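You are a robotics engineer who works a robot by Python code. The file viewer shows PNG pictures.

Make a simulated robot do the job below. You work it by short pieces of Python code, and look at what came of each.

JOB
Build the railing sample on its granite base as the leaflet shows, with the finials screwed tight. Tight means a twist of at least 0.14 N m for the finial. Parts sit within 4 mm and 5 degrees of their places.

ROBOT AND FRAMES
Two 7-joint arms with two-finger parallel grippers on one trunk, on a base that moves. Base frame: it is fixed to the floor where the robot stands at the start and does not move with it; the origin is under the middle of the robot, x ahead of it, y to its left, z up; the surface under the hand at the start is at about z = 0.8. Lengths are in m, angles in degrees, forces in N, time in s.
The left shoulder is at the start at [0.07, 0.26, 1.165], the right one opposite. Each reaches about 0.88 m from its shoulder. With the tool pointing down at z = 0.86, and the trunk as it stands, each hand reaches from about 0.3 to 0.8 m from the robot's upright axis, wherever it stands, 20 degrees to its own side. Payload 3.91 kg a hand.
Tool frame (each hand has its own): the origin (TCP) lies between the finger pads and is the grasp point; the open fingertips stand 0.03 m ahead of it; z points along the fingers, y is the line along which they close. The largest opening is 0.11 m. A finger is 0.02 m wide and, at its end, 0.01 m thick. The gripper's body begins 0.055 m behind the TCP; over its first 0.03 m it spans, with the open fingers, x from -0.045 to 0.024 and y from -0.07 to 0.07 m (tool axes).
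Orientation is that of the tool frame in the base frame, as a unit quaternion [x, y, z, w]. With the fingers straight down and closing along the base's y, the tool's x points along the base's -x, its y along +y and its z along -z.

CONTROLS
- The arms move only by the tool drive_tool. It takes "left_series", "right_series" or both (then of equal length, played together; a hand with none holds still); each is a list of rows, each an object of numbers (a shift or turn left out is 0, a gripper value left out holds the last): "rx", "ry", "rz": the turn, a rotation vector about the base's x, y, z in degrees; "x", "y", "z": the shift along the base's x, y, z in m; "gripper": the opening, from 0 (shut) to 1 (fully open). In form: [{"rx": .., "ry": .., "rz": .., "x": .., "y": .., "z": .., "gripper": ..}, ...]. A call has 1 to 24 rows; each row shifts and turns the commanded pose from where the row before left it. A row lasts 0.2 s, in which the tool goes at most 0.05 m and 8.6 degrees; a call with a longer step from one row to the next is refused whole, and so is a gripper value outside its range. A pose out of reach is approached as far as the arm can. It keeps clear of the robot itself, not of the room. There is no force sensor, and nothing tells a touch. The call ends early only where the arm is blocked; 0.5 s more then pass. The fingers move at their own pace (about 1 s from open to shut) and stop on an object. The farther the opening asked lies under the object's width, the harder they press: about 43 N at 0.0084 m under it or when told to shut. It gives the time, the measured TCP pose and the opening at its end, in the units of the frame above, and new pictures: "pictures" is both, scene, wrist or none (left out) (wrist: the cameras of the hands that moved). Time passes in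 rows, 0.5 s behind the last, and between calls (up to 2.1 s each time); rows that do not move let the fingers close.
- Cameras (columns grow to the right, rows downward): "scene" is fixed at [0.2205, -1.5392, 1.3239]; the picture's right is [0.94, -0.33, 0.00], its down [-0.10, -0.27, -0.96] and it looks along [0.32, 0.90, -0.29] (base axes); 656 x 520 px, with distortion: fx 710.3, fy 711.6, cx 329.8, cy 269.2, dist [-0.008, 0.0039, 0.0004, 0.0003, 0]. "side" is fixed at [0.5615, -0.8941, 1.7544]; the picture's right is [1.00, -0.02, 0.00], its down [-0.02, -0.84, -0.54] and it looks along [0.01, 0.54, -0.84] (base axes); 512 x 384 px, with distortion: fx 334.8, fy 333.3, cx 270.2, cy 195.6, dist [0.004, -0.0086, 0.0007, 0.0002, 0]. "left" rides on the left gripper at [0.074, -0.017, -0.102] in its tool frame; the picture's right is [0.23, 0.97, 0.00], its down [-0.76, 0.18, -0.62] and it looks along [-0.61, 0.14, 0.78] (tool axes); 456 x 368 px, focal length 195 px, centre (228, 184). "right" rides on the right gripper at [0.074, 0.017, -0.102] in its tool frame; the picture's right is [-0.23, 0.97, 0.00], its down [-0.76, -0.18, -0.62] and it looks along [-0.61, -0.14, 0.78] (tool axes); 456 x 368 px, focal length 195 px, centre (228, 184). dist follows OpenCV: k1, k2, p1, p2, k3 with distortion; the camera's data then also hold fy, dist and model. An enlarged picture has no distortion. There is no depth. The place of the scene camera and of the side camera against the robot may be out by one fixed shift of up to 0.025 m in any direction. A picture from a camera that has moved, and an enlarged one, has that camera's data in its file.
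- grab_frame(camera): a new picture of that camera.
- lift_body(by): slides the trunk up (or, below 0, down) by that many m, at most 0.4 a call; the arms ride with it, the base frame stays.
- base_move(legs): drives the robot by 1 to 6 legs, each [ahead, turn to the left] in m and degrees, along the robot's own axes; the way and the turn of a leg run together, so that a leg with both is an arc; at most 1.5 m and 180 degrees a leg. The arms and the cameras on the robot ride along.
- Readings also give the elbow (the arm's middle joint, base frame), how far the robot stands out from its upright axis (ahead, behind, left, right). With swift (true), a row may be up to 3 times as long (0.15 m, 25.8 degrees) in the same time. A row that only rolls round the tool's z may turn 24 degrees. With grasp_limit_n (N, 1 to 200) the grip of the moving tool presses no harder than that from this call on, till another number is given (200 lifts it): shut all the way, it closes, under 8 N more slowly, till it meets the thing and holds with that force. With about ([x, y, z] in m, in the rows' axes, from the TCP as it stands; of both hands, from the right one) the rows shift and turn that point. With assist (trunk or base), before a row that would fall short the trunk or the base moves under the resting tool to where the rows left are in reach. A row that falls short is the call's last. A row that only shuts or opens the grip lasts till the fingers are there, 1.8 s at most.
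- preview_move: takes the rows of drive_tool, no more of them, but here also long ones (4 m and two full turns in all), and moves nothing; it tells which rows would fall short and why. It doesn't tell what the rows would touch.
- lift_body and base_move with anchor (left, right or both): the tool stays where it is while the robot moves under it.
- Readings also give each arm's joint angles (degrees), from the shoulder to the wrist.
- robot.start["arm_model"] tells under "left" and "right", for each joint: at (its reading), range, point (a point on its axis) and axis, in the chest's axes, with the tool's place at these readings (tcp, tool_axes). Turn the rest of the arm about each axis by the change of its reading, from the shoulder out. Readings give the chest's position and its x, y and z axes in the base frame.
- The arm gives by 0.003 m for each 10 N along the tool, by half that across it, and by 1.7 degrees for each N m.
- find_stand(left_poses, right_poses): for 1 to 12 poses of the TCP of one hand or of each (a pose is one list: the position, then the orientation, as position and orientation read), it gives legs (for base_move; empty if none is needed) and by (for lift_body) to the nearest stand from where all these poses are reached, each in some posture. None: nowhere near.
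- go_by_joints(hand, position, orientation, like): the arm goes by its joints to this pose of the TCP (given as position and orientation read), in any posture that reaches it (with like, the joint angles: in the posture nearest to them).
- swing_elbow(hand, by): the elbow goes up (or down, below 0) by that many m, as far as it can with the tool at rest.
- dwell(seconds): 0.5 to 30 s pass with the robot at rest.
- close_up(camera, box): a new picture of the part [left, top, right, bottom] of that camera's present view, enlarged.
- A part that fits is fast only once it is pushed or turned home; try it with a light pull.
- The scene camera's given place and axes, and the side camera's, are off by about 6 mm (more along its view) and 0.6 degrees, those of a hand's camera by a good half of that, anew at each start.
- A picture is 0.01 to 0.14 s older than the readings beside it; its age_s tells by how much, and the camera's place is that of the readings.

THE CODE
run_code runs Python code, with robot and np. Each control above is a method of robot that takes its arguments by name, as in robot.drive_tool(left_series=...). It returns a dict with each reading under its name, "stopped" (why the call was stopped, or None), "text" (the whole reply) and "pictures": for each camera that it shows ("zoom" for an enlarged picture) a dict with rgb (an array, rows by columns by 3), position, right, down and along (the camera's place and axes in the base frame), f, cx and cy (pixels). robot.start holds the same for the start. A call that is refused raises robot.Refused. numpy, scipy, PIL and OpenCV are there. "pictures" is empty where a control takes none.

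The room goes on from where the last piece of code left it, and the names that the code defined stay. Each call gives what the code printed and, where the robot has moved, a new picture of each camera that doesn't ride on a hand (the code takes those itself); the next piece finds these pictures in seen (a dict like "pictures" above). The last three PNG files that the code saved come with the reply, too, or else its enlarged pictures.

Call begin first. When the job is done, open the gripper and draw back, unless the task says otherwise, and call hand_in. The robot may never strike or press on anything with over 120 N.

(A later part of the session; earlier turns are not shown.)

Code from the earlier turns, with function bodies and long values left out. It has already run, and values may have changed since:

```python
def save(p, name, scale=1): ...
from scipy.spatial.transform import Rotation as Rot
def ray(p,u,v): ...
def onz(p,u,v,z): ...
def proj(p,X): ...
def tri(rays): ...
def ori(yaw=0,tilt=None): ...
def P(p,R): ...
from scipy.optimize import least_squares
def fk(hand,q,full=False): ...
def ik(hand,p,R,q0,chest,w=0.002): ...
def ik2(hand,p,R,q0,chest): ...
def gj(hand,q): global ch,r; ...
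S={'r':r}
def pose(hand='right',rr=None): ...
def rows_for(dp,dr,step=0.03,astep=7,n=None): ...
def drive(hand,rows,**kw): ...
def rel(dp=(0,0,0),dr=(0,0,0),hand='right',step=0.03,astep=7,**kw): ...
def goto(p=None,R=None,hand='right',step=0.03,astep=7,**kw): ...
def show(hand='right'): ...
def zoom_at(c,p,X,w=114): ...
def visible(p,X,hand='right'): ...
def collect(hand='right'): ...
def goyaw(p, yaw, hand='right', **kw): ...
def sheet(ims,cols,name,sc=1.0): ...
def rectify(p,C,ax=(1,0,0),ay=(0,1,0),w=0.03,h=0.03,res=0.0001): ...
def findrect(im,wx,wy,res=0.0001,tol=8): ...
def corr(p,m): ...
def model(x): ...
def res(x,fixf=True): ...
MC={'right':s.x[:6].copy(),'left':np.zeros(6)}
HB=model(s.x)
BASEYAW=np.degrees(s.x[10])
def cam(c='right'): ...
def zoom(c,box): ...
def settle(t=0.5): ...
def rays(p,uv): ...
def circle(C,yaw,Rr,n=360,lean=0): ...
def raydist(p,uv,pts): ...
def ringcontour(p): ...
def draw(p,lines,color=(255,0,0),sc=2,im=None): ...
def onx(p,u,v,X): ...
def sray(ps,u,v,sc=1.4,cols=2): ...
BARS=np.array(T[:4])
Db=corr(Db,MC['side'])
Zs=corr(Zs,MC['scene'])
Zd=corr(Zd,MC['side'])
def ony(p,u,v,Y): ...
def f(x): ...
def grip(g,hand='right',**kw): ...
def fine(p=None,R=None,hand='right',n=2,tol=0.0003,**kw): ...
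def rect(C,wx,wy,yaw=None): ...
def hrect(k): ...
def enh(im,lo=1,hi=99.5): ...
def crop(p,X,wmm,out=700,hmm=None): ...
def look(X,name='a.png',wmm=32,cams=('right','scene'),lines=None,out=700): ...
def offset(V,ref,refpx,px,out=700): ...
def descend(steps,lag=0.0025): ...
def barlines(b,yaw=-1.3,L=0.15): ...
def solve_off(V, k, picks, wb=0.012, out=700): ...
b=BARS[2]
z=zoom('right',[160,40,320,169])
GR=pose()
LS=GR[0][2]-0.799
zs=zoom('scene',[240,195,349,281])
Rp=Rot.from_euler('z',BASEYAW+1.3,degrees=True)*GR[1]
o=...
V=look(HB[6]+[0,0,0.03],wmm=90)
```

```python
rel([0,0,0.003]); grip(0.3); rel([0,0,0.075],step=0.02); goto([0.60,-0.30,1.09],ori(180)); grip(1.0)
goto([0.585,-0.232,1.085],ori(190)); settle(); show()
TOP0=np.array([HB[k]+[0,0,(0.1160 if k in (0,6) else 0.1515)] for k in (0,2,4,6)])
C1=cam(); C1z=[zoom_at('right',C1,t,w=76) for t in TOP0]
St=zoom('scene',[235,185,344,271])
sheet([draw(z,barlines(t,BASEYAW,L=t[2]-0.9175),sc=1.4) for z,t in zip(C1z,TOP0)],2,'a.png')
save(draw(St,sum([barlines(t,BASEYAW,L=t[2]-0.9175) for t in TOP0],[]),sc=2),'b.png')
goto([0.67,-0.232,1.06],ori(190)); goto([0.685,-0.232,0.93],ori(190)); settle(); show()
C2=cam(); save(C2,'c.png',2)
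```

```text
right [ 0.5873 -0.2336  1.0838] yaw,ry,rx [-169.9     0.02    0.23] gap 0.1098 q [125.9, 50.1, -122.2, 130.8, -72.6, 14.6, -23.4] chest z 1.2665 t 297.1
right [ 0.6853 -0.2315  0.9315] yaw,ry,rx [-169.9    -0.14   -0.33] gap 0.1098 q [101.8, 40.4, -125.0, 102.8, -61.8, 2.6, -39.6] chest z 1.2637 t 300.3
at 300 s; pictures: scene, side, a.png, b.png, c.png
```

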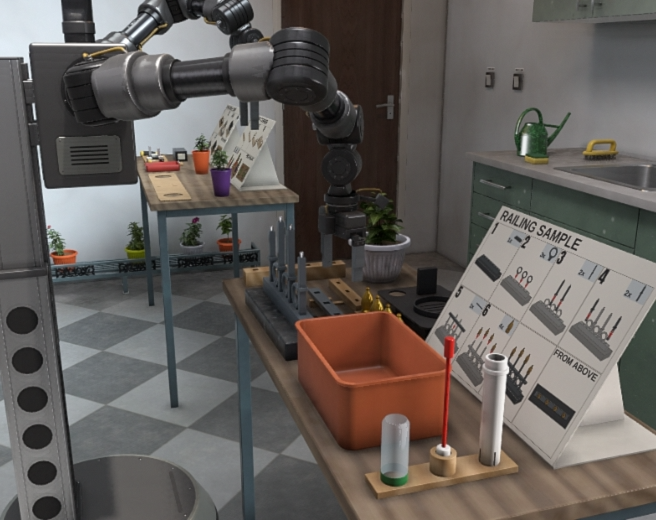

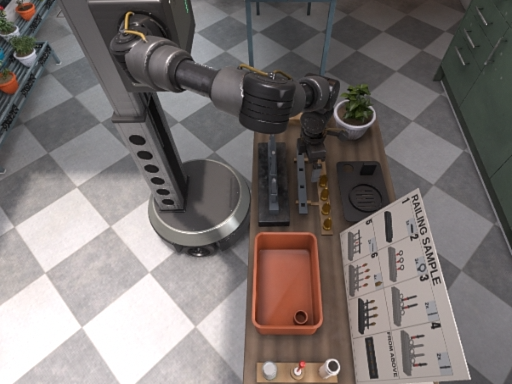

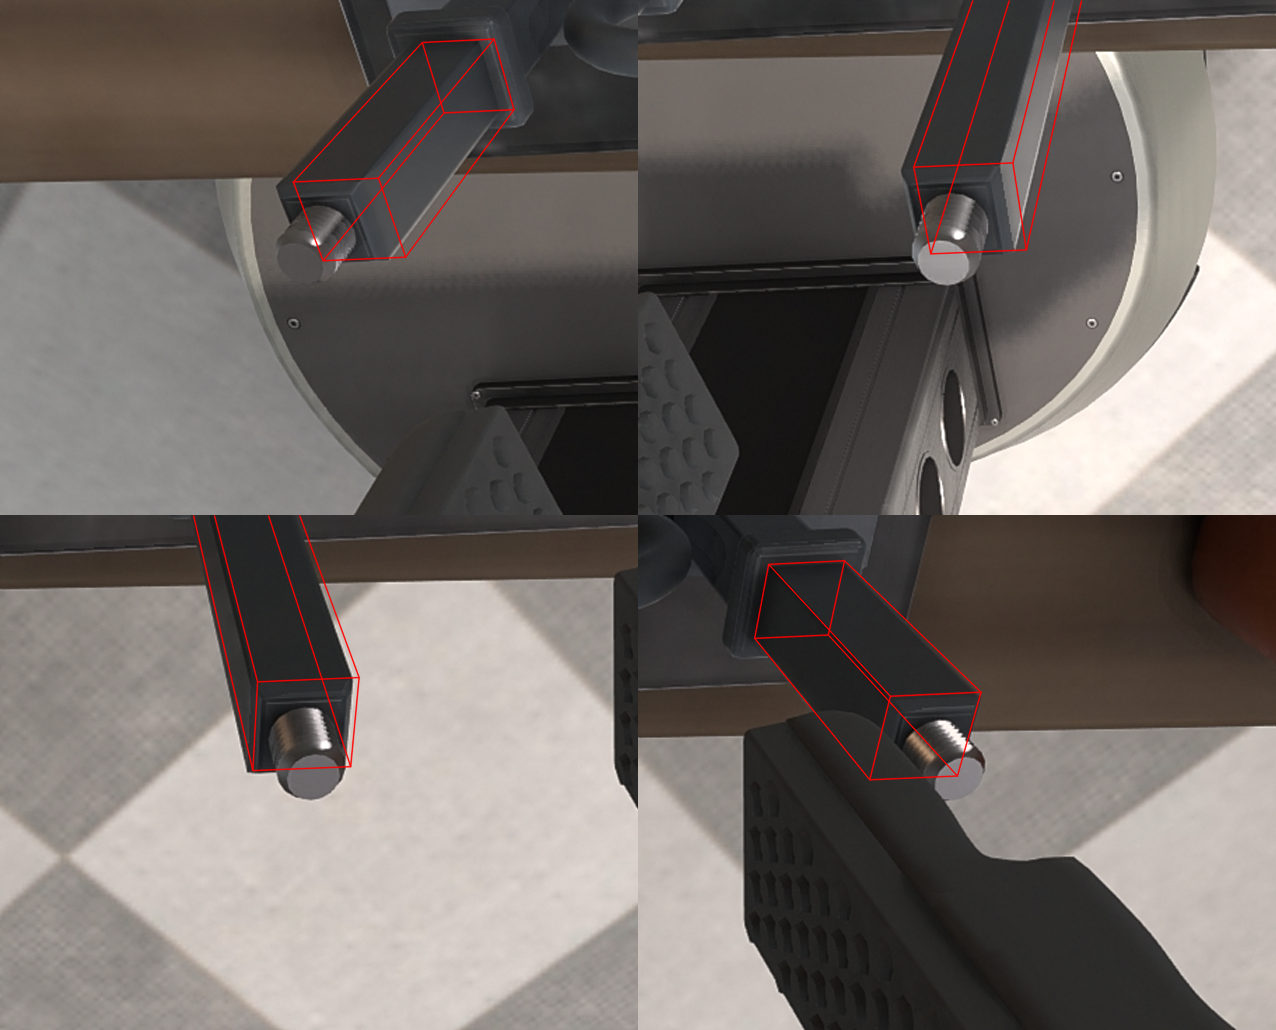

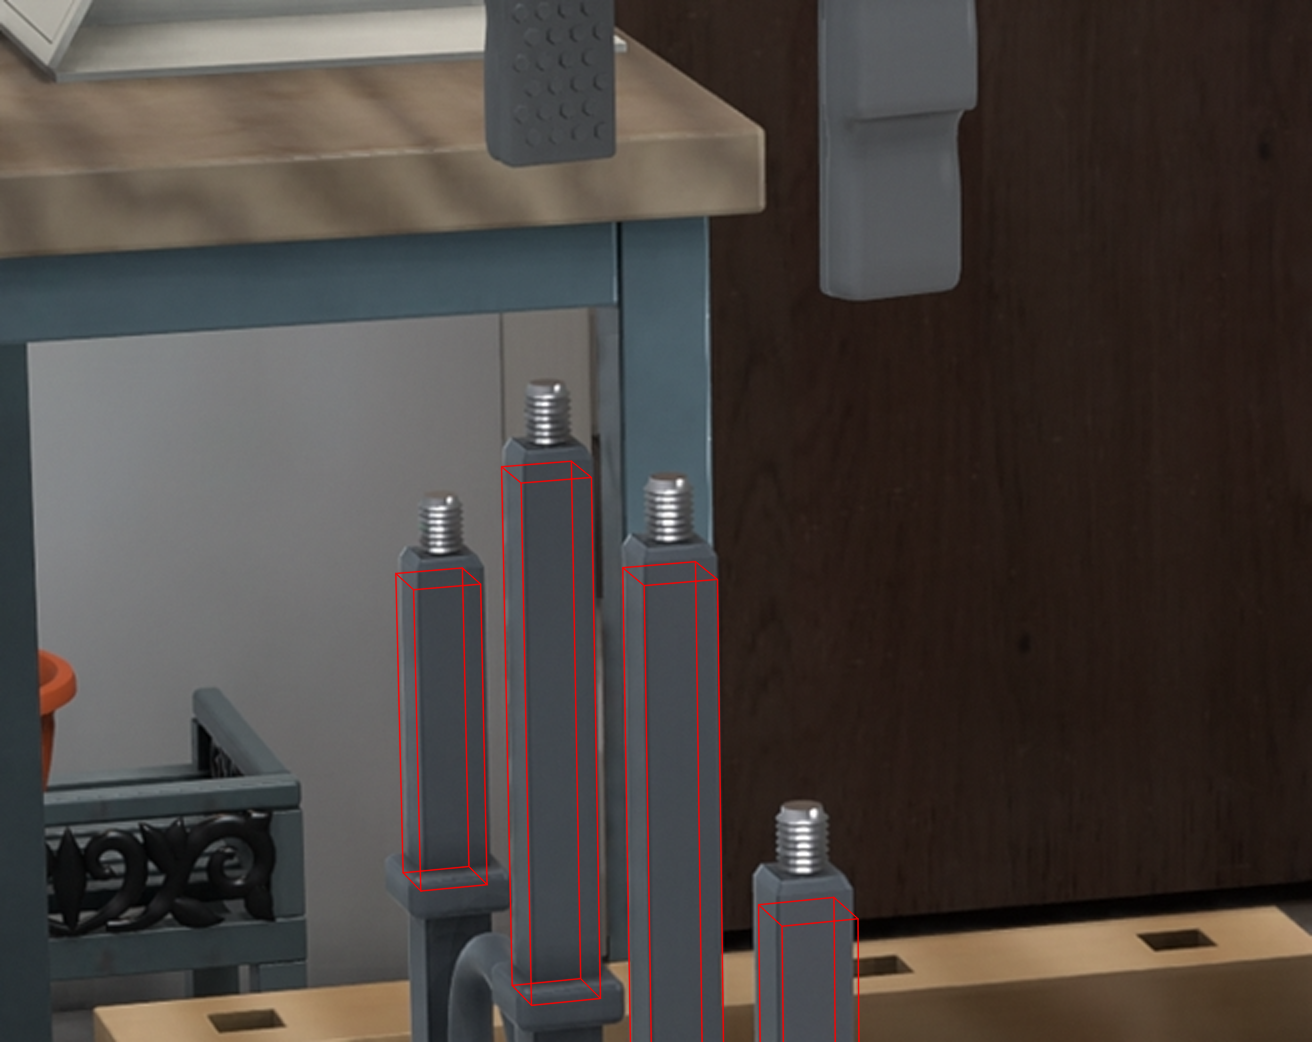

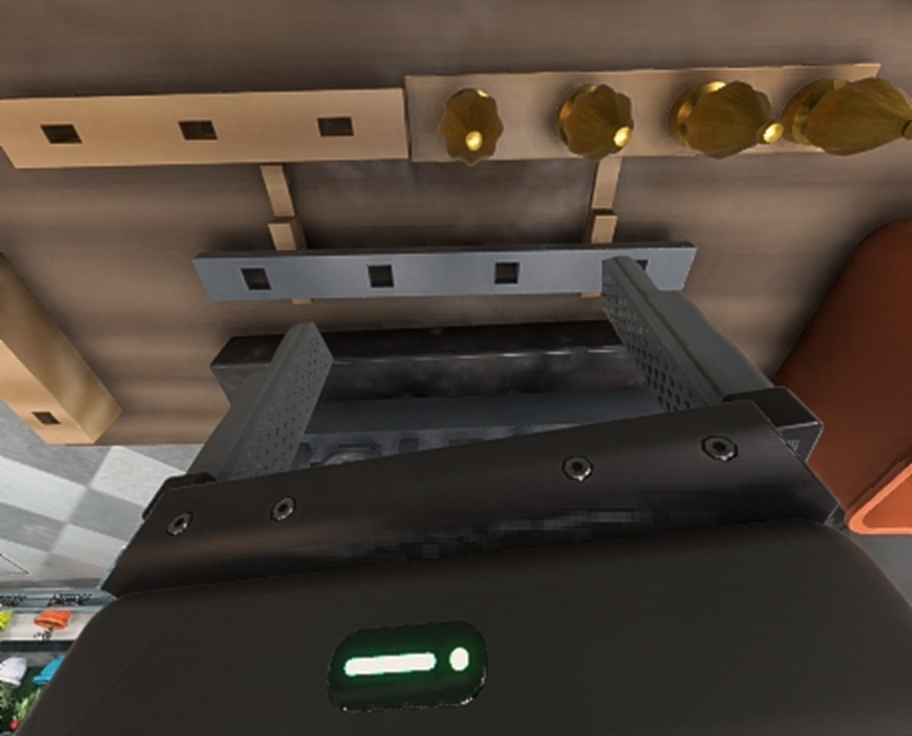

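```python
TOP=[]
for a,b_ in zip([(299,264),(943,262),(314,777),(957,779)],[(439,497),(545,385),(666,479),(801,807)]):
    X,e=tri([sray(C1z,*a),ray(St,b_[0]/2,b_[1]/2)]); TOP.append(X); print(X,np.round(e,4))
TOP=np.array(TOP); print((TOP-TOP0)*1000)
RH0=np.array([[0.669-0.002*k,-0.117-0.0715*k,0.826] for k in range(4)])
C2z=[zoom_at('right',C2,t,w=90) for t in RH0]
FZ1=zoom('right',[200,10,330,115]); FZ2=zoom('right',[326,10,456,115])
goto([0.675,-0.225,0.93],ori(120)); goto([0.668,-0.225,0.90],ori(90)); settle(); show()
C3=cam(); C3z=[zoom_at('right',C3,t,w=90) for t in RH0]
rs={}
for nm,zs_ in [('C2',C2z),('C3',C3z),('Db',[Db]*4)]:
    for k in range(4):
        if (nm,k) in [('C2',3),('C3',3)]: continue
        c,s2,q=findrect(rectify(zs_[k],RH0[k],w=0.034,h=0.034),0.013,0.013)
        X=RH0[k]+np.r_[c,0]; o=zs_[k]['position']; rs.setdefault(k,[]).append((o,(X-o)/np.linalg.norm(X-o))); print(nm,k,X,s2,round(q,1))
for k in range(3): print(tri(rs[k]))
sheet([rectify(z,RH0[k],w=0.06,h=0.06,res=0.0002) for zs_ in (C2z,C3z) for k,z in enumerate(zs_)],4,'a.png')
sheet([FZ1,FZ2],2,'b.png',1.5); save(C3,'c.png',2)
```

```text
[ 0.5676 -0.1238  0.9862] [0.0002 0.0002]
[ 0.568  -0.1954  1.0216] [0.0003 0.0003]
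[ 0.5683 -0.2669  1.022 ] [0.0007 0.0007]
[ 0.5685 -0.3375  0.9875] [0.0007 0.0007]
[[0.7175 1.3983 2.8385]
 [0.6802 1.3063 2.7098]
 [0.5835 1.3149 3.1694]
 [0.401  2.1573 4.1771]]
right [ 0.6678 -0.2247  0.8982] yaw,ry,rx [89.84  0.24 -0.08] gap 0.1098 q [90.7, 42.8, -114.5, 102.8, -66.6, -4.6, 59.1] chest z 1.2693 t 304.8
C2 0 [ 0.6689 -0.1171  0.826 ] [0.0135 0.0138] 9.5
C2 1 [ 0.6672 -0.1887  0.826 ] [0.0136 0.0136] 11.6
C2 2 [ 0.6656 -0.2607  0.826 ] [0.0135 0.0136] 12.1
C3 0 [ 0.6683 -0.1173  0.826 ] [0.0135 0.0136] 13.6
C3 1 [ 0.6668 -0.1888  0.826 ] [0.0136 0.0137] 6.5
C3 2 [ 0.6652 -0.2606  0.826 ] [0.0137 0.0137] 7.6
Db 0 [ 0.6695 -0.1158  0.826 ] [0.0134 0.0134] 4.6
Db 1 [ 0.6677 -0.1872  0.826 ] [0.0136 0.0135] 5.2
Db 2 [ 0.6658 -0.2595  0.826 ] [0.0135 0.0135] 5.6
Db 3 [ 0.6638 -0.3315  0.826 ] [0.0136 0.0135] 6.2
(array([ 0.6689, -0.1169,  0.8263]), [0.00031020904658435365, 0.0006907919205145039, 0.0008821466966266977])
(array([ 0.6673, -0.1887,  0.8267]), [0.0002805812279687554, 0.000749722578835849, 0.0007782704926235222])
(array([ 0.6655, -0.2605,  0.8267]), [0.00034049965790299247, 0.0004913170642910131, 0.00040809481683925754])
at 305 s; pictures: scene, side, a.png, b.png, c.png
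```

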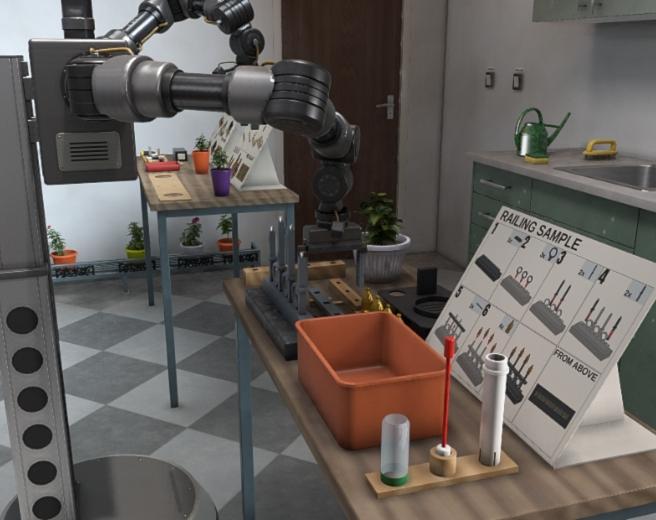

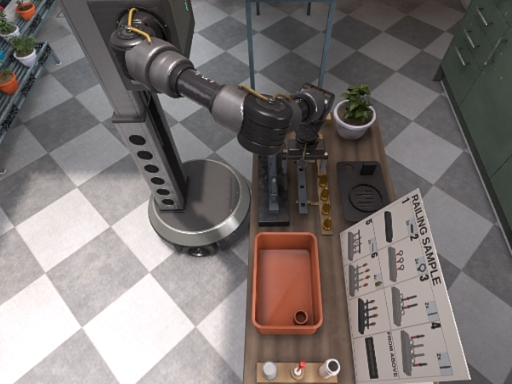

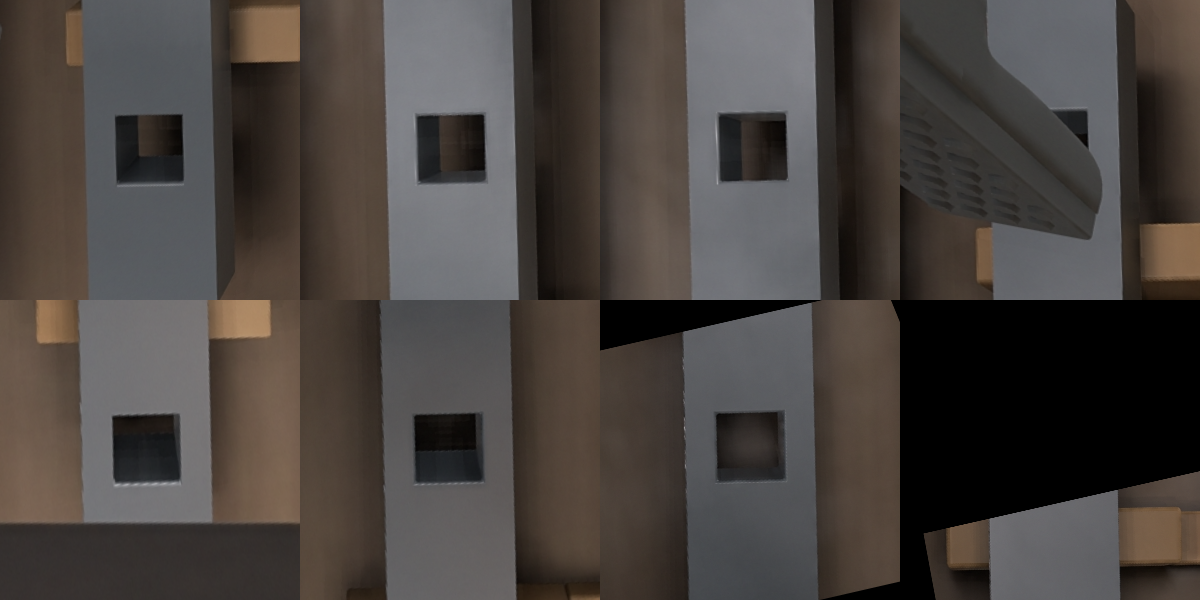

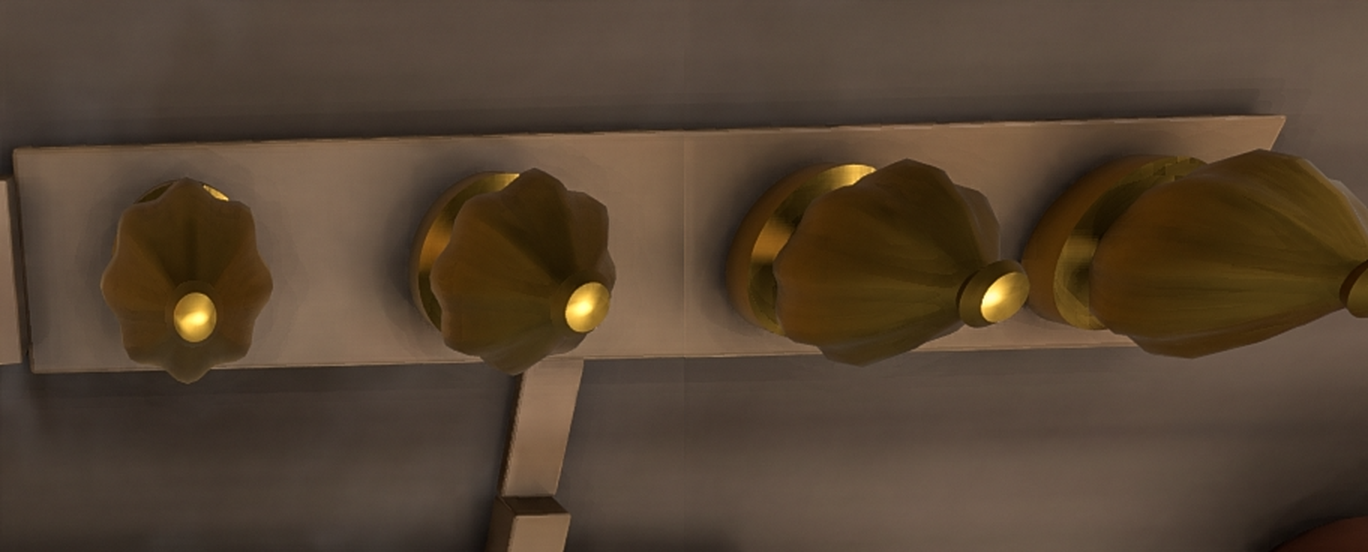

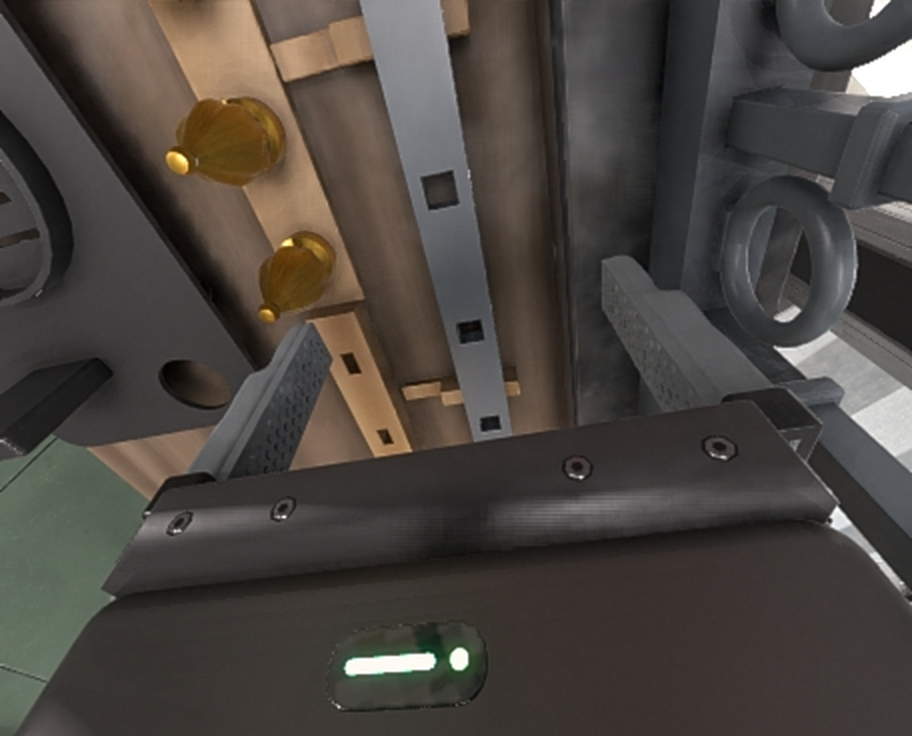

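```python
for uv in [(547,108),(611,108),(574,709),(647,709)]: print(onz(Db,uv[0]/2,uv[1]/2,0.8266))
WL=[[0.669,-0.10,0.845],[0.669,-0.10,1.08],[0.567,-0.107,1.08],[0.567,-0.107,0.95]]
WR=[[0.664,-0.35,0.845],[0.664,-0.35,1.08],[0.568,-0.357,1.08],[0.568,-0.357,0.95],[0.735,-0.41,0.85],[0.735,-0.25,0.85],[0.567,-0.125,1.02],[0.567,-0.197,1.1]]
for ch_ in [[0.176,-0.12,1.265],[0.176,-0.18,1.265],[0.13,-0.14,1.265],[0.10,-0.16,1.265]]:
    out=[]
    for hand,Ws,yw in (('left',WL,-90),('right',WR,90)):
        for p_ in Ws:
            q,e,m=ik2(hand,np.array(p_),ori(yw),np.array([110,25,-115,110,-60,15,80.]),np.array(ch_))
            out.append('%3.0f%s(%d)'%(m,'' if e<3e-3 else '!',q[6]))
        out.append('|')
    print(ch_,' '.join(out))
```

```text
[ 0.6577 -0.0842  0.8266]
[ 0.6836 -0.0848  0.8266]
[ 0.6498 -0.3634  0.8266]
[ 0.6757 -0.364   0.8266]
[0.176, -0.12, 1.265]  20(83)  22(96)  23(117)  20(113) |  20(68)  18(80)   8(97)  13(92)  20(50)  20(66)  21(116)  18(114) |
[0.176, -0.18, 1.265]  21(81)  22(93)  19(115)  22(111) |  21(75)  20(87)  10(105)  15(101)  20(57)  20(69)  12(116)  24(117) |
[0.13, -0.14, 1.265]  20(73)  21(86)  23(107)  21(103) |  21(63)  18(75)  19(91)  19(87)  20(45)  19(57)  19(107)  23(106) |
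[0.1, -0.16, 1.265]  19(66)  20(79)  23(100)  21(96) |  21(60)  18(71)  19(88)  20(84)  19(40)  18(48)  16(101)  23(101) |
at 305 s; pictures: none, as the robot has not moved
```

```python
goto([0.675,-0.225,1.12],ori(90)); goto([0.66,-0.12,1.14],ori(90)); show()
goto([0.66,0.33,1.14],ori(-90),hand='left'); show('left')
r=robot.base_move(legs=[[0,77],[-0.254,0],[0,-77.3]]); S['r']=r; print(r['text'])
```

```text
right [ 0.6604 -0.119   1.1401] yaw,ry,rx [89.92  0.   -0.  ] gap 0.1098 q [124.8, 29.2, -115.5, 113.3, -71.4, 24.6, 81.6] chest z 1.2699 t 308.5
left [0.6602 0.3315 1.1394] yaw,ry,rx [-90.     0.32   0.16] gap 0.1101 q [129.7, 28.9, -124.4, 113.6, -64.6, 26.4, 79.9] chest z 1.2693 t 311.5
clock: 320.1
left_position: [0.6054, 0.0731, 1.1393]
left_orientation: [0.715, 0.699, 0.0, -0.002]
left_finger_gap: 0.1101
left_joint angles: [130.3, 28.7, -125.2, 113.9, -63.6, 26.3, 80.4]
left_elbow: [0.4701, 0.2625, 1.4781]
right_position: [0.5952, -0.3766, 1.1389]
right_orientation: [-0.699, 0.716, -0.003, -0.001]
right_finger_gap: 0.1098
right_joint angles: [124.7, 29.2, -115.3, 113.3, -71.6, 24.5, 81.6]
right_elbow: [0.468, -0.5801, 1.4531]
trunk travel left (down, up): [-0.78, 0.16]
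robot x, y, heading: [0.1165, -0.1464, -1.1]
stands out: [0.555, 0.284, 0.498, 0.494]
chest position: [0.1173, -0.1499, 1.2683]
chest axes: [[0.9998, -0.0209, -0.0003], [0.0209, 0.9998, -0.0007], [0.0003, 0.0007, 1.0]]
at 320 s; pictures: scene, side
```

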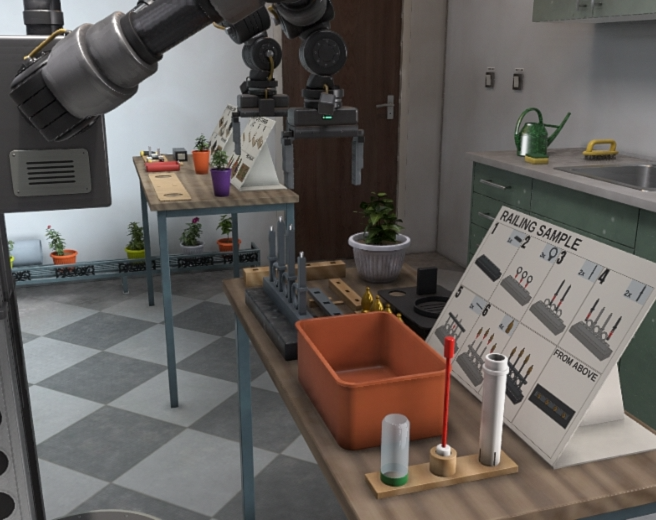

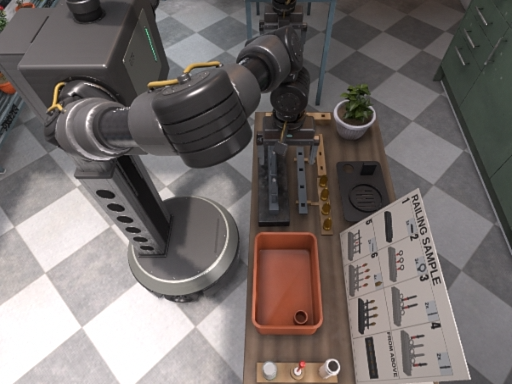

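```python
RYAW=-1.35
RC=np.array([0.6663,-0.2246,0.8266])
RH=np.array([RC+Rot.from_euler('z',RYAW,degrees=True).apply([0,(1.5-k)*0.0716,0]) for k in range(4)])
def railobs(hand):
    settle(); p=cam(hand); out=[]
    for k in range(4):
        if visible(p,RH[k],hand):
            z=zoom_at(hand,p,RH[k],w=90); im=rectify(z,RH[k],w=0.036,h=0.036)
            c,s2,q=findrect(im,0.0136,0.0136)
            if q>3 and np.abs(s2-0.0136).max()<0.0007: out.append((k,proj(p,RH[k]+np.r_[c,0]),c))
    print(hand,pose(hand)[0],[(k,(c*1000).round(1)) for k,uv,c in out])
    return p,out
goto([0.675,-0.30,1.12],ori(90)); goto([0.675,-0.28,0.93],ori(90)); railobs('right')
goto([0.675,-0.28,1.10],ori(90)); goto([0.62,-0.50,1.12],ori(90))
LV=[]
goto([0.68,-0.14,1.12],ori(-90),hand='left')
for pp_,yw,tl in [([0.68,-0.16,0.98],-90,None),([0.675,-0.17,0.91],-90,None),([0.68,-0.2,0.93],-90,[-22,0,0]),([0.69,-0.21,0.93],-135,None),([0.69,-0.22,0.92],-185,None),([0.69,-0.22,0.95],-250,None),([0.69,-0.2,0.99],-130,None),([0.71,-0.2,0.99],-35,None)]:
    if not goto(pp_,ori(yw,tl),hand='left'): break
    LV.append(railobs('left')); show('left')
sheet([v[0] for v in LV],4,'a.png',0.8)
```

```text
right [ 0.6743 -0.2798  0.9329] [(3, array([ 0.1, -0.9]))]
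left [ 0.6806 -0.1604  0.9808] [(0, array([1.9, 2.2])), (1, array([1.1, 2.9]))]
left [ 0.6806 -0.1604  0.9808] yaw,ry,rx [-90.16  -0.08   0.24] gap 0.1101 q [105.0, -8.0, -126.0, 73.9, -56.8, 24.2, 85.3] chest z 1.2663 t 333.4
left [ 0.6753 -0.1698  0.9087] [(0, array([2.7, 1.6])), (1, array([1.9, 1.8])), (2, array([1. , 1.8]))]
left [ 0.6753 -0.1698  0.9087] yaw,ry,rx [-90.16  -0.08   0.24] gap 0.1101 q [95.3, -9.7, -124.6, 67.8, -58.6, 17.5, 81.8] chest z 1.2652 t 334.9
left [ 0.6798 -0.2004  0.9302] [(1, array([1.8, 1.4])), (2, array([0.8, 1.8])), (3, array([-0.3,  2.1]))]
left [ 0.6798 -0.2004  0.9302] yaw,ry,rx [-89.65   0.1  -22.18] gap 0.1101 q [92.1, 3.2, -114.4, 76.7, -44.8, 12.4, 79.9] chest z 1.2641 t 336.8
left [ 0.6901 -0.2101  0.9291] [(0, array([ 4.4, -0.5])), (1, array([ 3.4, -0.3])), (2, array([2.5, 0.4])), (3, array([1.4, 1. ]))]
left [ 0.6901 -0.2101  0.9291] yaw,ry,rx [-135.08    0.26    0.02] gap 0.1101 q [95.6, -17.0, -126.1, 55.3, -60.3, 25.2, 33.3] chest z 1.2656 t 339.3
left [ 0.6909 -0.2188  0.9213] [(0, array([1.6, 1.6])), (1, array([0.7, 1.8])), (2, array([-0.1,  1.9])), (3, array([-1. ,  2.3]))]
left [ 0.6909 -0.2188  0.9213] yaw,ry,rx [174.96  -0.11  -0.01] gap 0.1101 q [95.0, -18.8, -127.2, 53.0, -59.9, 26.2, -16.6] chest z 1.2594 t 341.9
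left [ 0.6894 -0.2207  0.9503] [(0, array([1.2, 1.8])), (1, array([0.4, 2.3])), (2, array([-0.4,  3. ])), (3, array([-1.3,  3.6]))]
left [ 0.6894 -0.2207  0.9503] yaw,ry,rx [110.04   0.19   0.13] gap 0.1101 q [99.6, -18.2, -126.3, 56.3, -60.5, 28.7, -79.6] chest z 1.2546 t 344.8
left [ 0.6888 -0.2006  0.9907] [(0, array([3.2, 1.3])), (1, array([2.3, 1.2])), (2, array([1.2, 1.5])), (3, array([0.3, 1.9]))]
left [ 0.6888 -0.2006  0.9907] yaw,ry,rx [-130.1    -0.21    0.1 ] gap 0.1101 q [100.8, -12.8, -114.7, 59.6, -71.4, 22.5, 34.8] chest z 1.2531 t 349.4
left [ 0.7105 -0.1998  0.9881] [(0, array([3.4, 2.4])), (1, array([2.6, 2.6])), (2, array([1.7, 2.9])), (3, array([0.8, 2.8]))]
left [ 0.7105 -0.1998  0.9881] yaw,ry,rx [-35.02   0.03  -0.11] gap 0.1101 q [99.6, -15.8, -117.3, 49.5, -72.3, 26.4, 123.4] chest z 1.2516 t 353.2
at 353 s; pictures: scene, side, a.png
```

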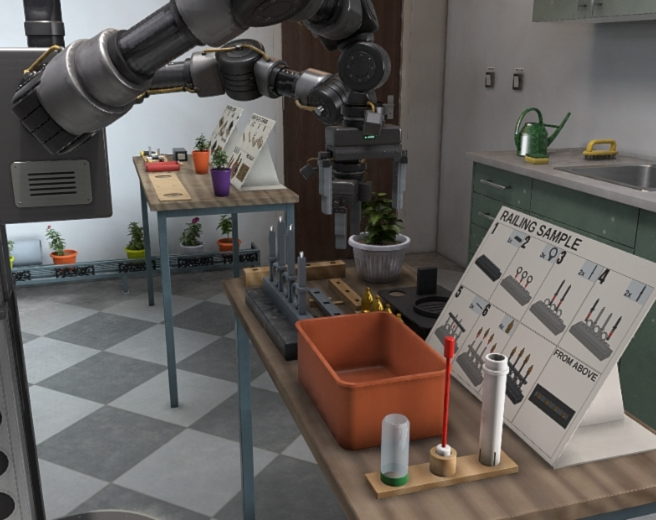

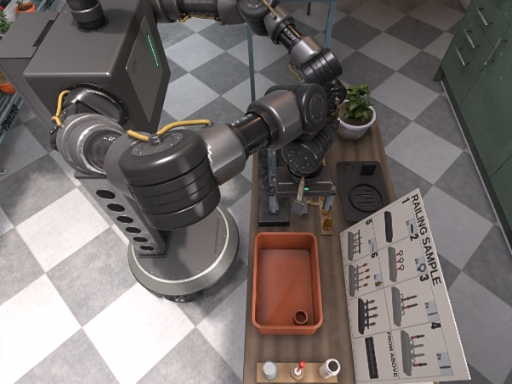

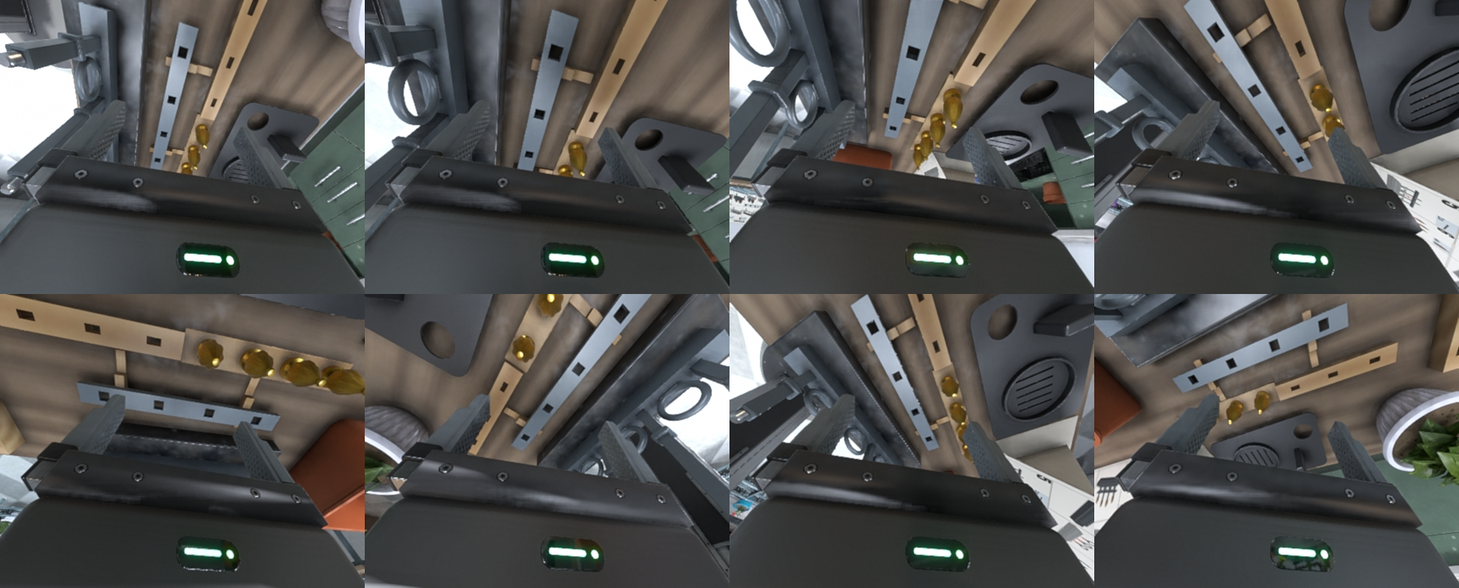

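```python
goto([0.69,-0.12,1.10],ori(-90),hand='left'); goto([0.66,0.08,1.12],ori(-90),hand='left')
goto([0.68,-0.30,1.12],ori(90))
RV=[]
for pp_,yw in [([0.68,-0.25,0.95],100),([0.69,-0.225,0.93],150),([0.69,-0.225,0.93],190),([0.685,-0.20,0.94],245)]:
    if not goto(pp_,ori(yw)): break
    RV.append(railobs('right'))
def fitframe(x,Vs,m=None):
    Hm=np.array([RC+np.r_[x[:3]]+Rot.from_euler('z',RYAW+np.degrees(x[3]),degrees=True).apply([0,(1.5-k)*0.0716,0]) for k in range(4)])
    return np.concatenate([proj(p if m is None else corr(p,m),Hm[k])-uv for p,o in Vs for k,uv,c in o])
s_=least_squares(lambda x:fitframe(x,RV),np.zeros(4),x_scale=0.001); print('right',s_.x[:3]*1000,np.degrees(s_.x[3]),np.std(s_.fun)); FR=s_.x
s_=least_squares(lambda x:np.r_[fitframe(x[:4],LV,x[4:]),x[4:7]/0.006,x[7:]/0.012,(x[:3]-FR[:3])/0.001,(x[3]-FR[3])/0.001],np.r_[FR,np.zeros(6)],x_scale=0.001); print('left',s_.x[:3]*1000,np.degrees(s_.x[3]),s_.x[4:7]*1000,np.degrees(s_.x[7:]),np.std(s_.fun))
```

```text
right [ 0.6817 -0.2476  0.9499] [(0, array([-0.6, -0.5])), (1, array([-0.5, -0.5])), (2, array([-0.3, -0.6])), (3, array([-0.3, -1.4]))]
right [ 0.6893 -0.2248  0.9302] [(0, array([-0.1,  0.1])), (1, array([-0.1, -0.1])), (2, array([ 0. , -0.2])), (3, array([-0.1, -1. ]))]
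right [ 0.6908 -0.2258  0.9311] [(0, array([ 1.1, -0.3])), (1, array([ 1. , -0.4])), (2, array([ 0.9, -0.9]))]
right [ 0.6854 -0.1998  0.9385] [(0, array([-0.4,  0.3])), (1, array([-0.4, -0.3])), (2, array([-0.2, -0.5])), (3, array([-0.2, -0.7]))]
right [ 0.0404 -0.5628  0.1417] -0.04659498200067017 0.4430877017351564
left [1.0009 1.8662 0.0399] -0.054543310590800635 [-2.4792  0.6273 -1.8351] [ 0.1166  0.5688 -0.4568] 0.6856989520509411
at 369 s; pictures: scene, side, 725_zoom.png, 726_zoom.png, 727_zoom.png
```

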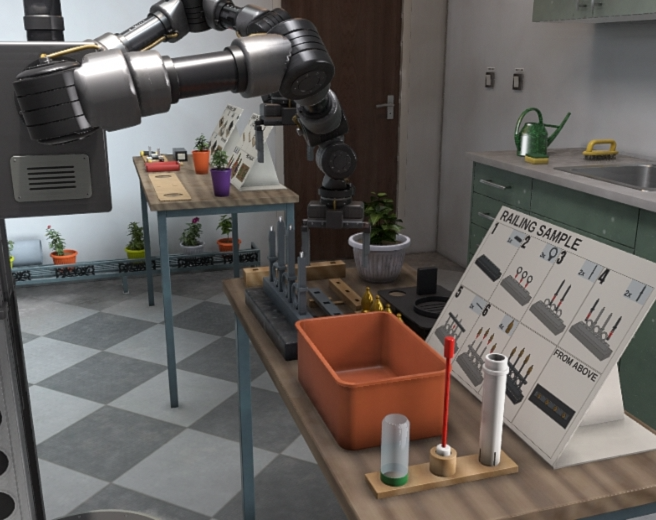

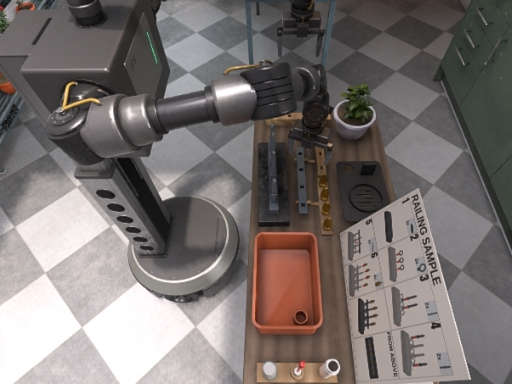

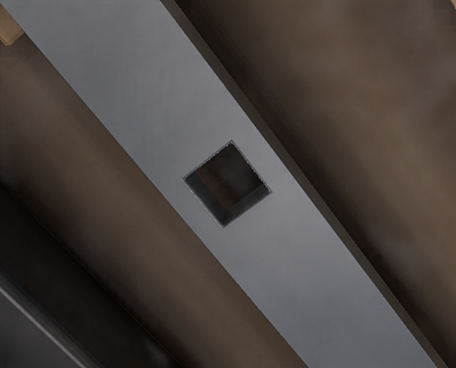

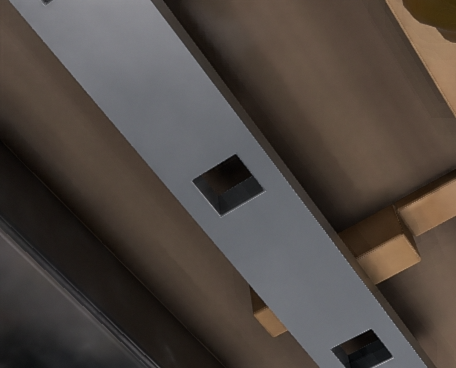

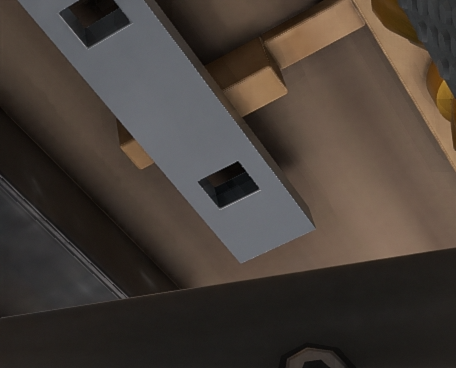

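```python
MC['left']=s_.x[4:].copy(); LOFF=np.r_[s_.x[:2]-FR[:2],0]; RC=RC+FR[:3]; print(RC,LOFF)
print('tub rim',tri([ray(Zs,440/1.8,690/1.8),ray(Zd,181/1.5,525/1.5)]),tri([ray(Zs,900/1.8,635/1.8),ray(Zd,368/1.5,524/1.5)]))
def both(rl,rr_,**kw):
    for i in range(0,len(rl),24):
        q=robot.drive_tool(left_series=rl[i:i+24],right_series=rr_[i:i+24],**kw); S['r']=q
        extra=[l for l in q['text'].split('\n') if 'reach' in l or 'block' in l or 'short' in l]
        if q['stopped'] or extra: print('!!',q['stopped'],extra); return False
    return True
def rel2(dl,dr_,rl=(0,0,0),rr_=(0,0,0),step=0.02,**kw):
    n=max(len(rows_for(dl,rl,step)),len(rows_for(dr_,rr_,step)))
    return both(rows_for(dl,rl,n=n),rows_for(dr_,rr_,n=n),**kw)
def goto2(pl,Rl,pr,Rr,step=0.02):
    a,A=pose('left'); b_,B=pose('right')
    return rel2(pl-a,pr-b_,(Rl*A.inv()).as_rotvec(degrees=True),(Rr*B.inv()).as_rotvec(degrees=True),step)
ey=Rot.from_euler('z',RYAW,degrees=True).apply([0,1,0])
GL=RC+0.125*ey+LOFF; GRr=RC-0.125*ey
goto([0.685,-0.25,0.98],ori(150)); grip(0.42); goto(GRr+[0.008,0,0.17],ori(90+RYAW)); goto(GRr+[0,0,0.09],ori(90+RYAW)); 
grip(0.42,hand='left'); goto(GL+[0.008,0.04,0.28],ori(-90+RYAW),hand='left'); goto(GL+[0,0,0.09],ori(-90+RYAW),hand='left')
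goto2(GL+[0,0,0.045],ori(-90+RYAW),GRr+[0,0,0.045],ori(90+RYAW)); settle(); show(); show('left')
RH=np.array([RC+(1.5-k)*0.0717*ey for k in range(4)])
a=zoom('left',[140,60,320,205]); b_=zoom('right',[140,60,320,205])
sheet([draw(a,[rect(h+LOFF,0.0136,0.0136,RYAW) for h in RH]+[rect(RC+LOFF,0.026,0.279,RYAW)],sc=1.5),draw(b_,[rect(h,0.0136,0.0136,RYAW) for h in RH]+[rect(RC,0.026,0.279,RYAW)],sc=1.5)],2,'a.png')
save(zoom('scene',[250,200,420,335]),'b.png',1.6)
```

```text
[ 0.6663 -0.2252  0.8267] [0.001  0.0024 0.    ]
tub rim (array([ 0.5158, -0.4729,  0.9076]), [0.0003118557191750256, 0.00031185571917496344]) (array([ 0.6781, -0.4733,  0.906 ]), [0.0030667089368353454, 0.0030667089368351962])
right [ 0.6638 -0.3505  0.8718] yaw,ry,rx [88.87  0.   -0.16] gap 0.046 q [88.4, 19.9, -116.3, 85.0, -63.4, 0.7, 65.5] chest z 1.2671 t 382.4
left [ 0.6693 -0.0976  0.8716] yaw,ry,rx [-91.3    0.24  -0.08] gap 0.0459 q [92.0, 0.3, -125.8, 76.4, -55.3, 10.0, 78.5] chest z 1.2671 t 382.4
at 382 s; pictures: scene, side, a.png, b.png
```

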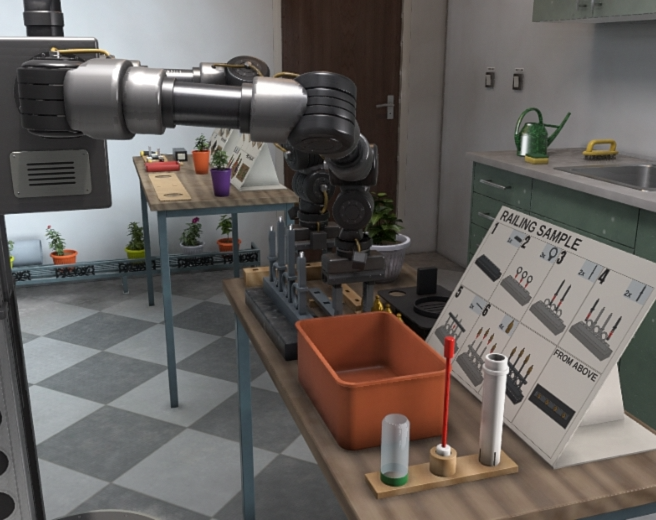

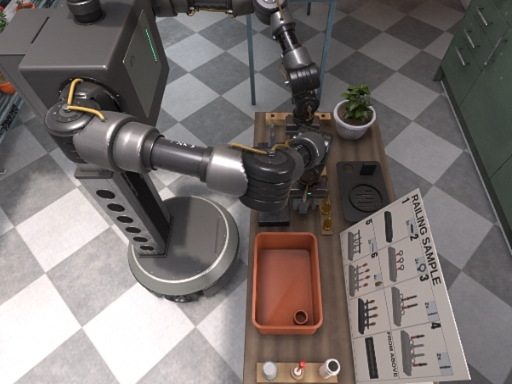

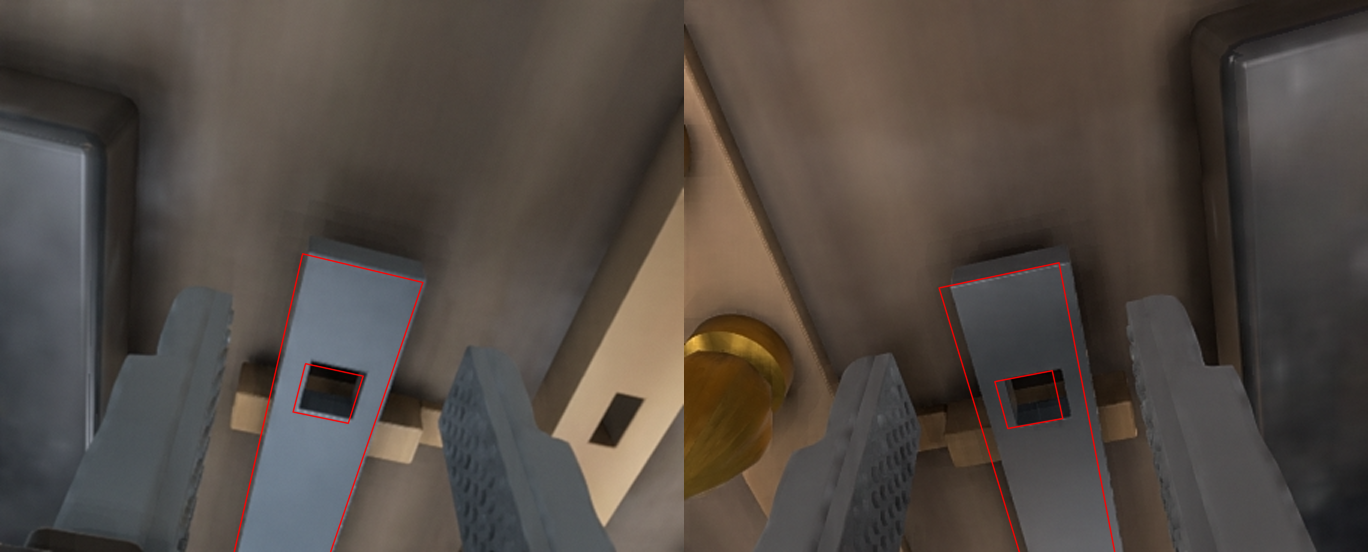

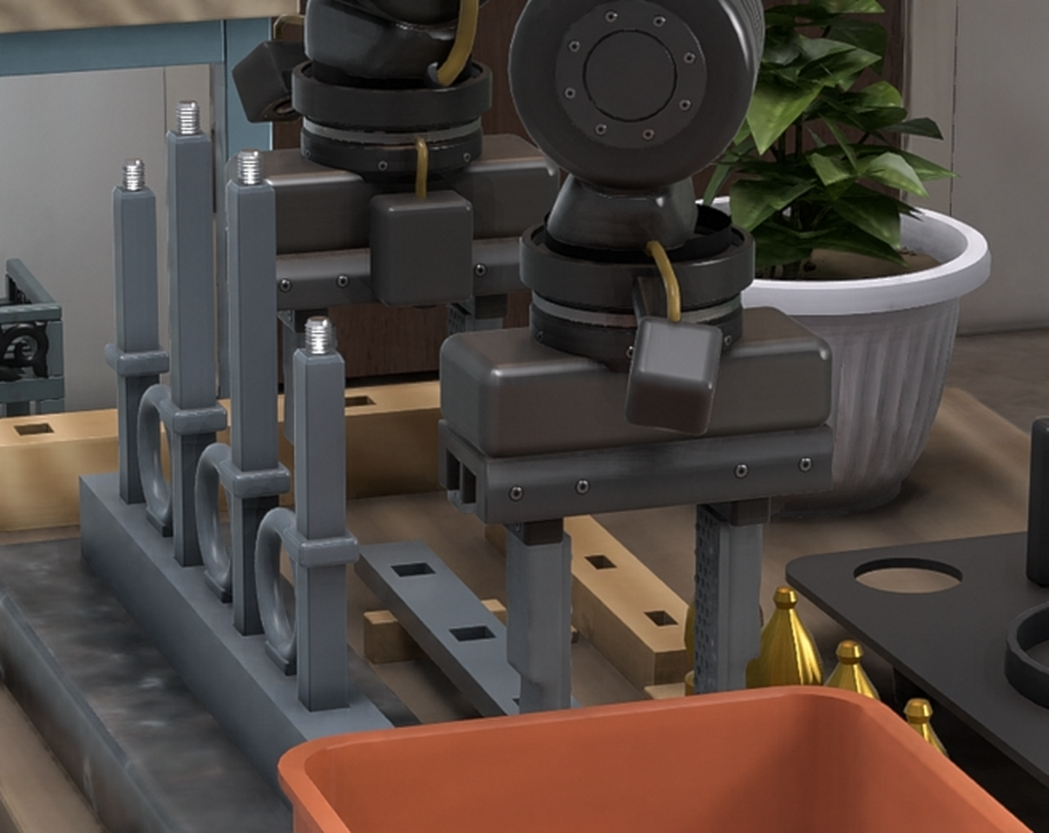

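```python
def hole_seen(hand,X,yaw=0):
    p=cam(hand); z=zoom_at(hand,p,X,w=80); c,s2,q=findrect(rectify(z,X,w=0.03,h=0.03),0.0136,0.0136)
    return X+np.r_[c,0],s2,q
def centre_err():
    hl,s1,q1=hole_seen('left',RH[0]+LOFF); hr,s2,q2=hole_seen('right',RH[3])
    el=(hl+0.0175*ey-pose('left')[0]); er=(hr-0.0175*ey-pose('right')[0]); print(el,er,s1,s2); return el,er
el,er=centre_err()
rel2(el+[0,0,0.0165],er+[0,0,0.0165],step=0.008); settle(); el,er=centre_err()
el[2]=er[2]=0
if max(np.abs(el).max(),np.abs(er).max())<0.003:
    rel2(el,er); 
    both([{'gripper':0.0}],[{'gripper':0.0}],grasp_limit_n=40); settle(); show(); show('left')
a=zoom('left',[140,60,320,205]); b_=zoom('right',[140,60,320,205]); sheet([a,b_],2,'a.png',1.5)
```

```text
[ 0.0019  0.0009 -0.0449] [-0.0026  0.0003 -0.0451] [0.0134 0.0135] [0.0136 0.0137]
[-0.0008  0.0018 -0.0182] [-0.0002  0.0008 -0.017 ] [0.0135 0.0137] [0.0136 0.0138]
right [ 0.6617 -0.3488  0.8443] yaw,ry,rx [88.87  0.   -0.32] gap 0.0255 q [85.3, 19.0, -116.8, 82.2, -61.5, -0.9, 64.2] chest z 1.2671 t 386.2
left [ 0.6703 -0.0957  0.8437] yaw,ry,rx [-91.3    0.16   0.  ] gap 0.0255 q [88.7, -0.3, -127.0, 73.0, -53.9, 9.0, 76.5] chest z 1.2671 t 386.2
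at 386 s; pictures: scene, side, a.png
```

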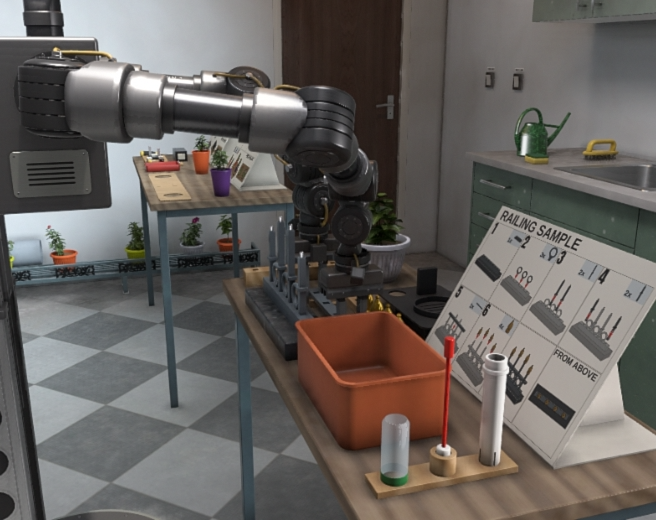

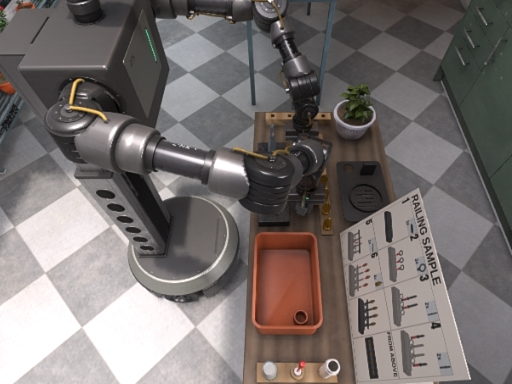

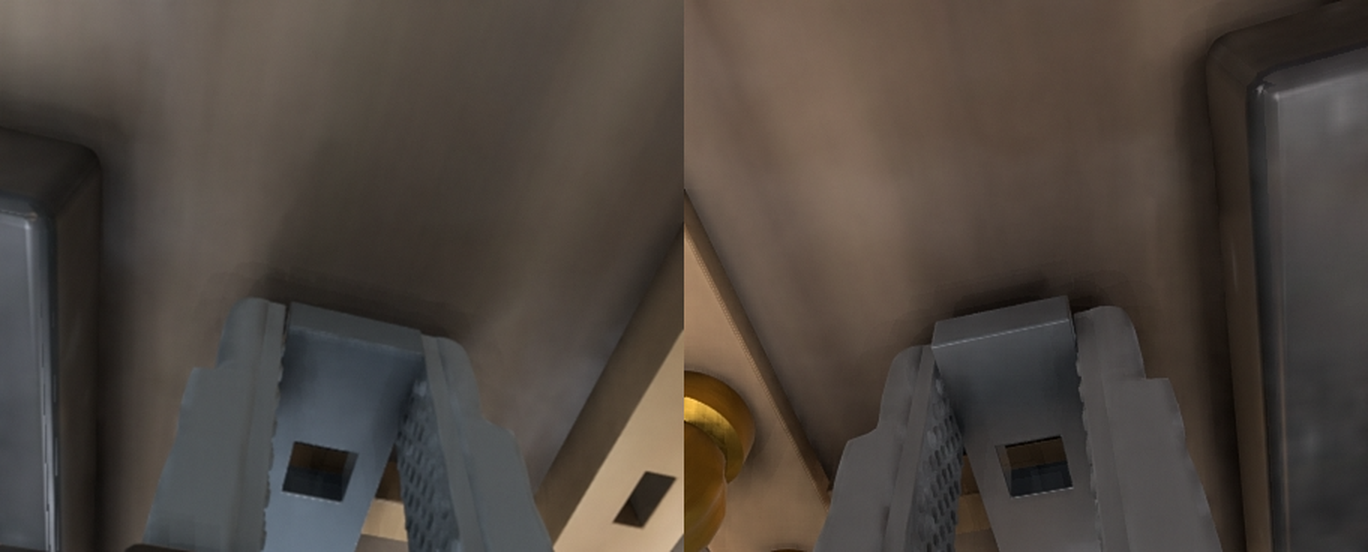

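```python
G0={h:pose(h) for h in ('left','right')}
hl=hole_seen('left',RH[0]+LOFF)[0]; hr=hole_seen('right',RH[3])[0]
HT={'left':G0['left'][1].inv().apply(hl-G0['left'][0]),'right':G0['right'][1].inv().apply(hr-G0['right'][0])}; print(HT)
rel2([0,0,0.03],[0,0,0.03],step=0.006); settle(); show(); show('left')
a2=zoom('left',[140,60,320,205]); b2=zoom('right',[140,60,320,205]); sheet([a2,b2],2,'a.png',1.5)
```

```text
{'left': array([-0.019 ,  0.0001,  0.017 ]), 'right': array([-0.0157,  0.0004,  0.0175])}
right [ 0.6626 -0.3498  0.8737] yaw,ry,rx [88.7   0.   -0.16] gap 0.0255 q [90.0, 19.9, -117.0, 86.5, -63.1, 1.5, 67.2] chest z 1.2592 t 388.1
left [ 0.6711 -0.0964  0.8719] yaw,ry,rx [-91.46   0.16   0.  ] gap 0.0255 q [93.6, 0.5, -126.7, 77.5, -54.6, 11.2, 79.0] chest z 1.2592 t 388.1
at 388 s; pictures: scene, side, a.png
```

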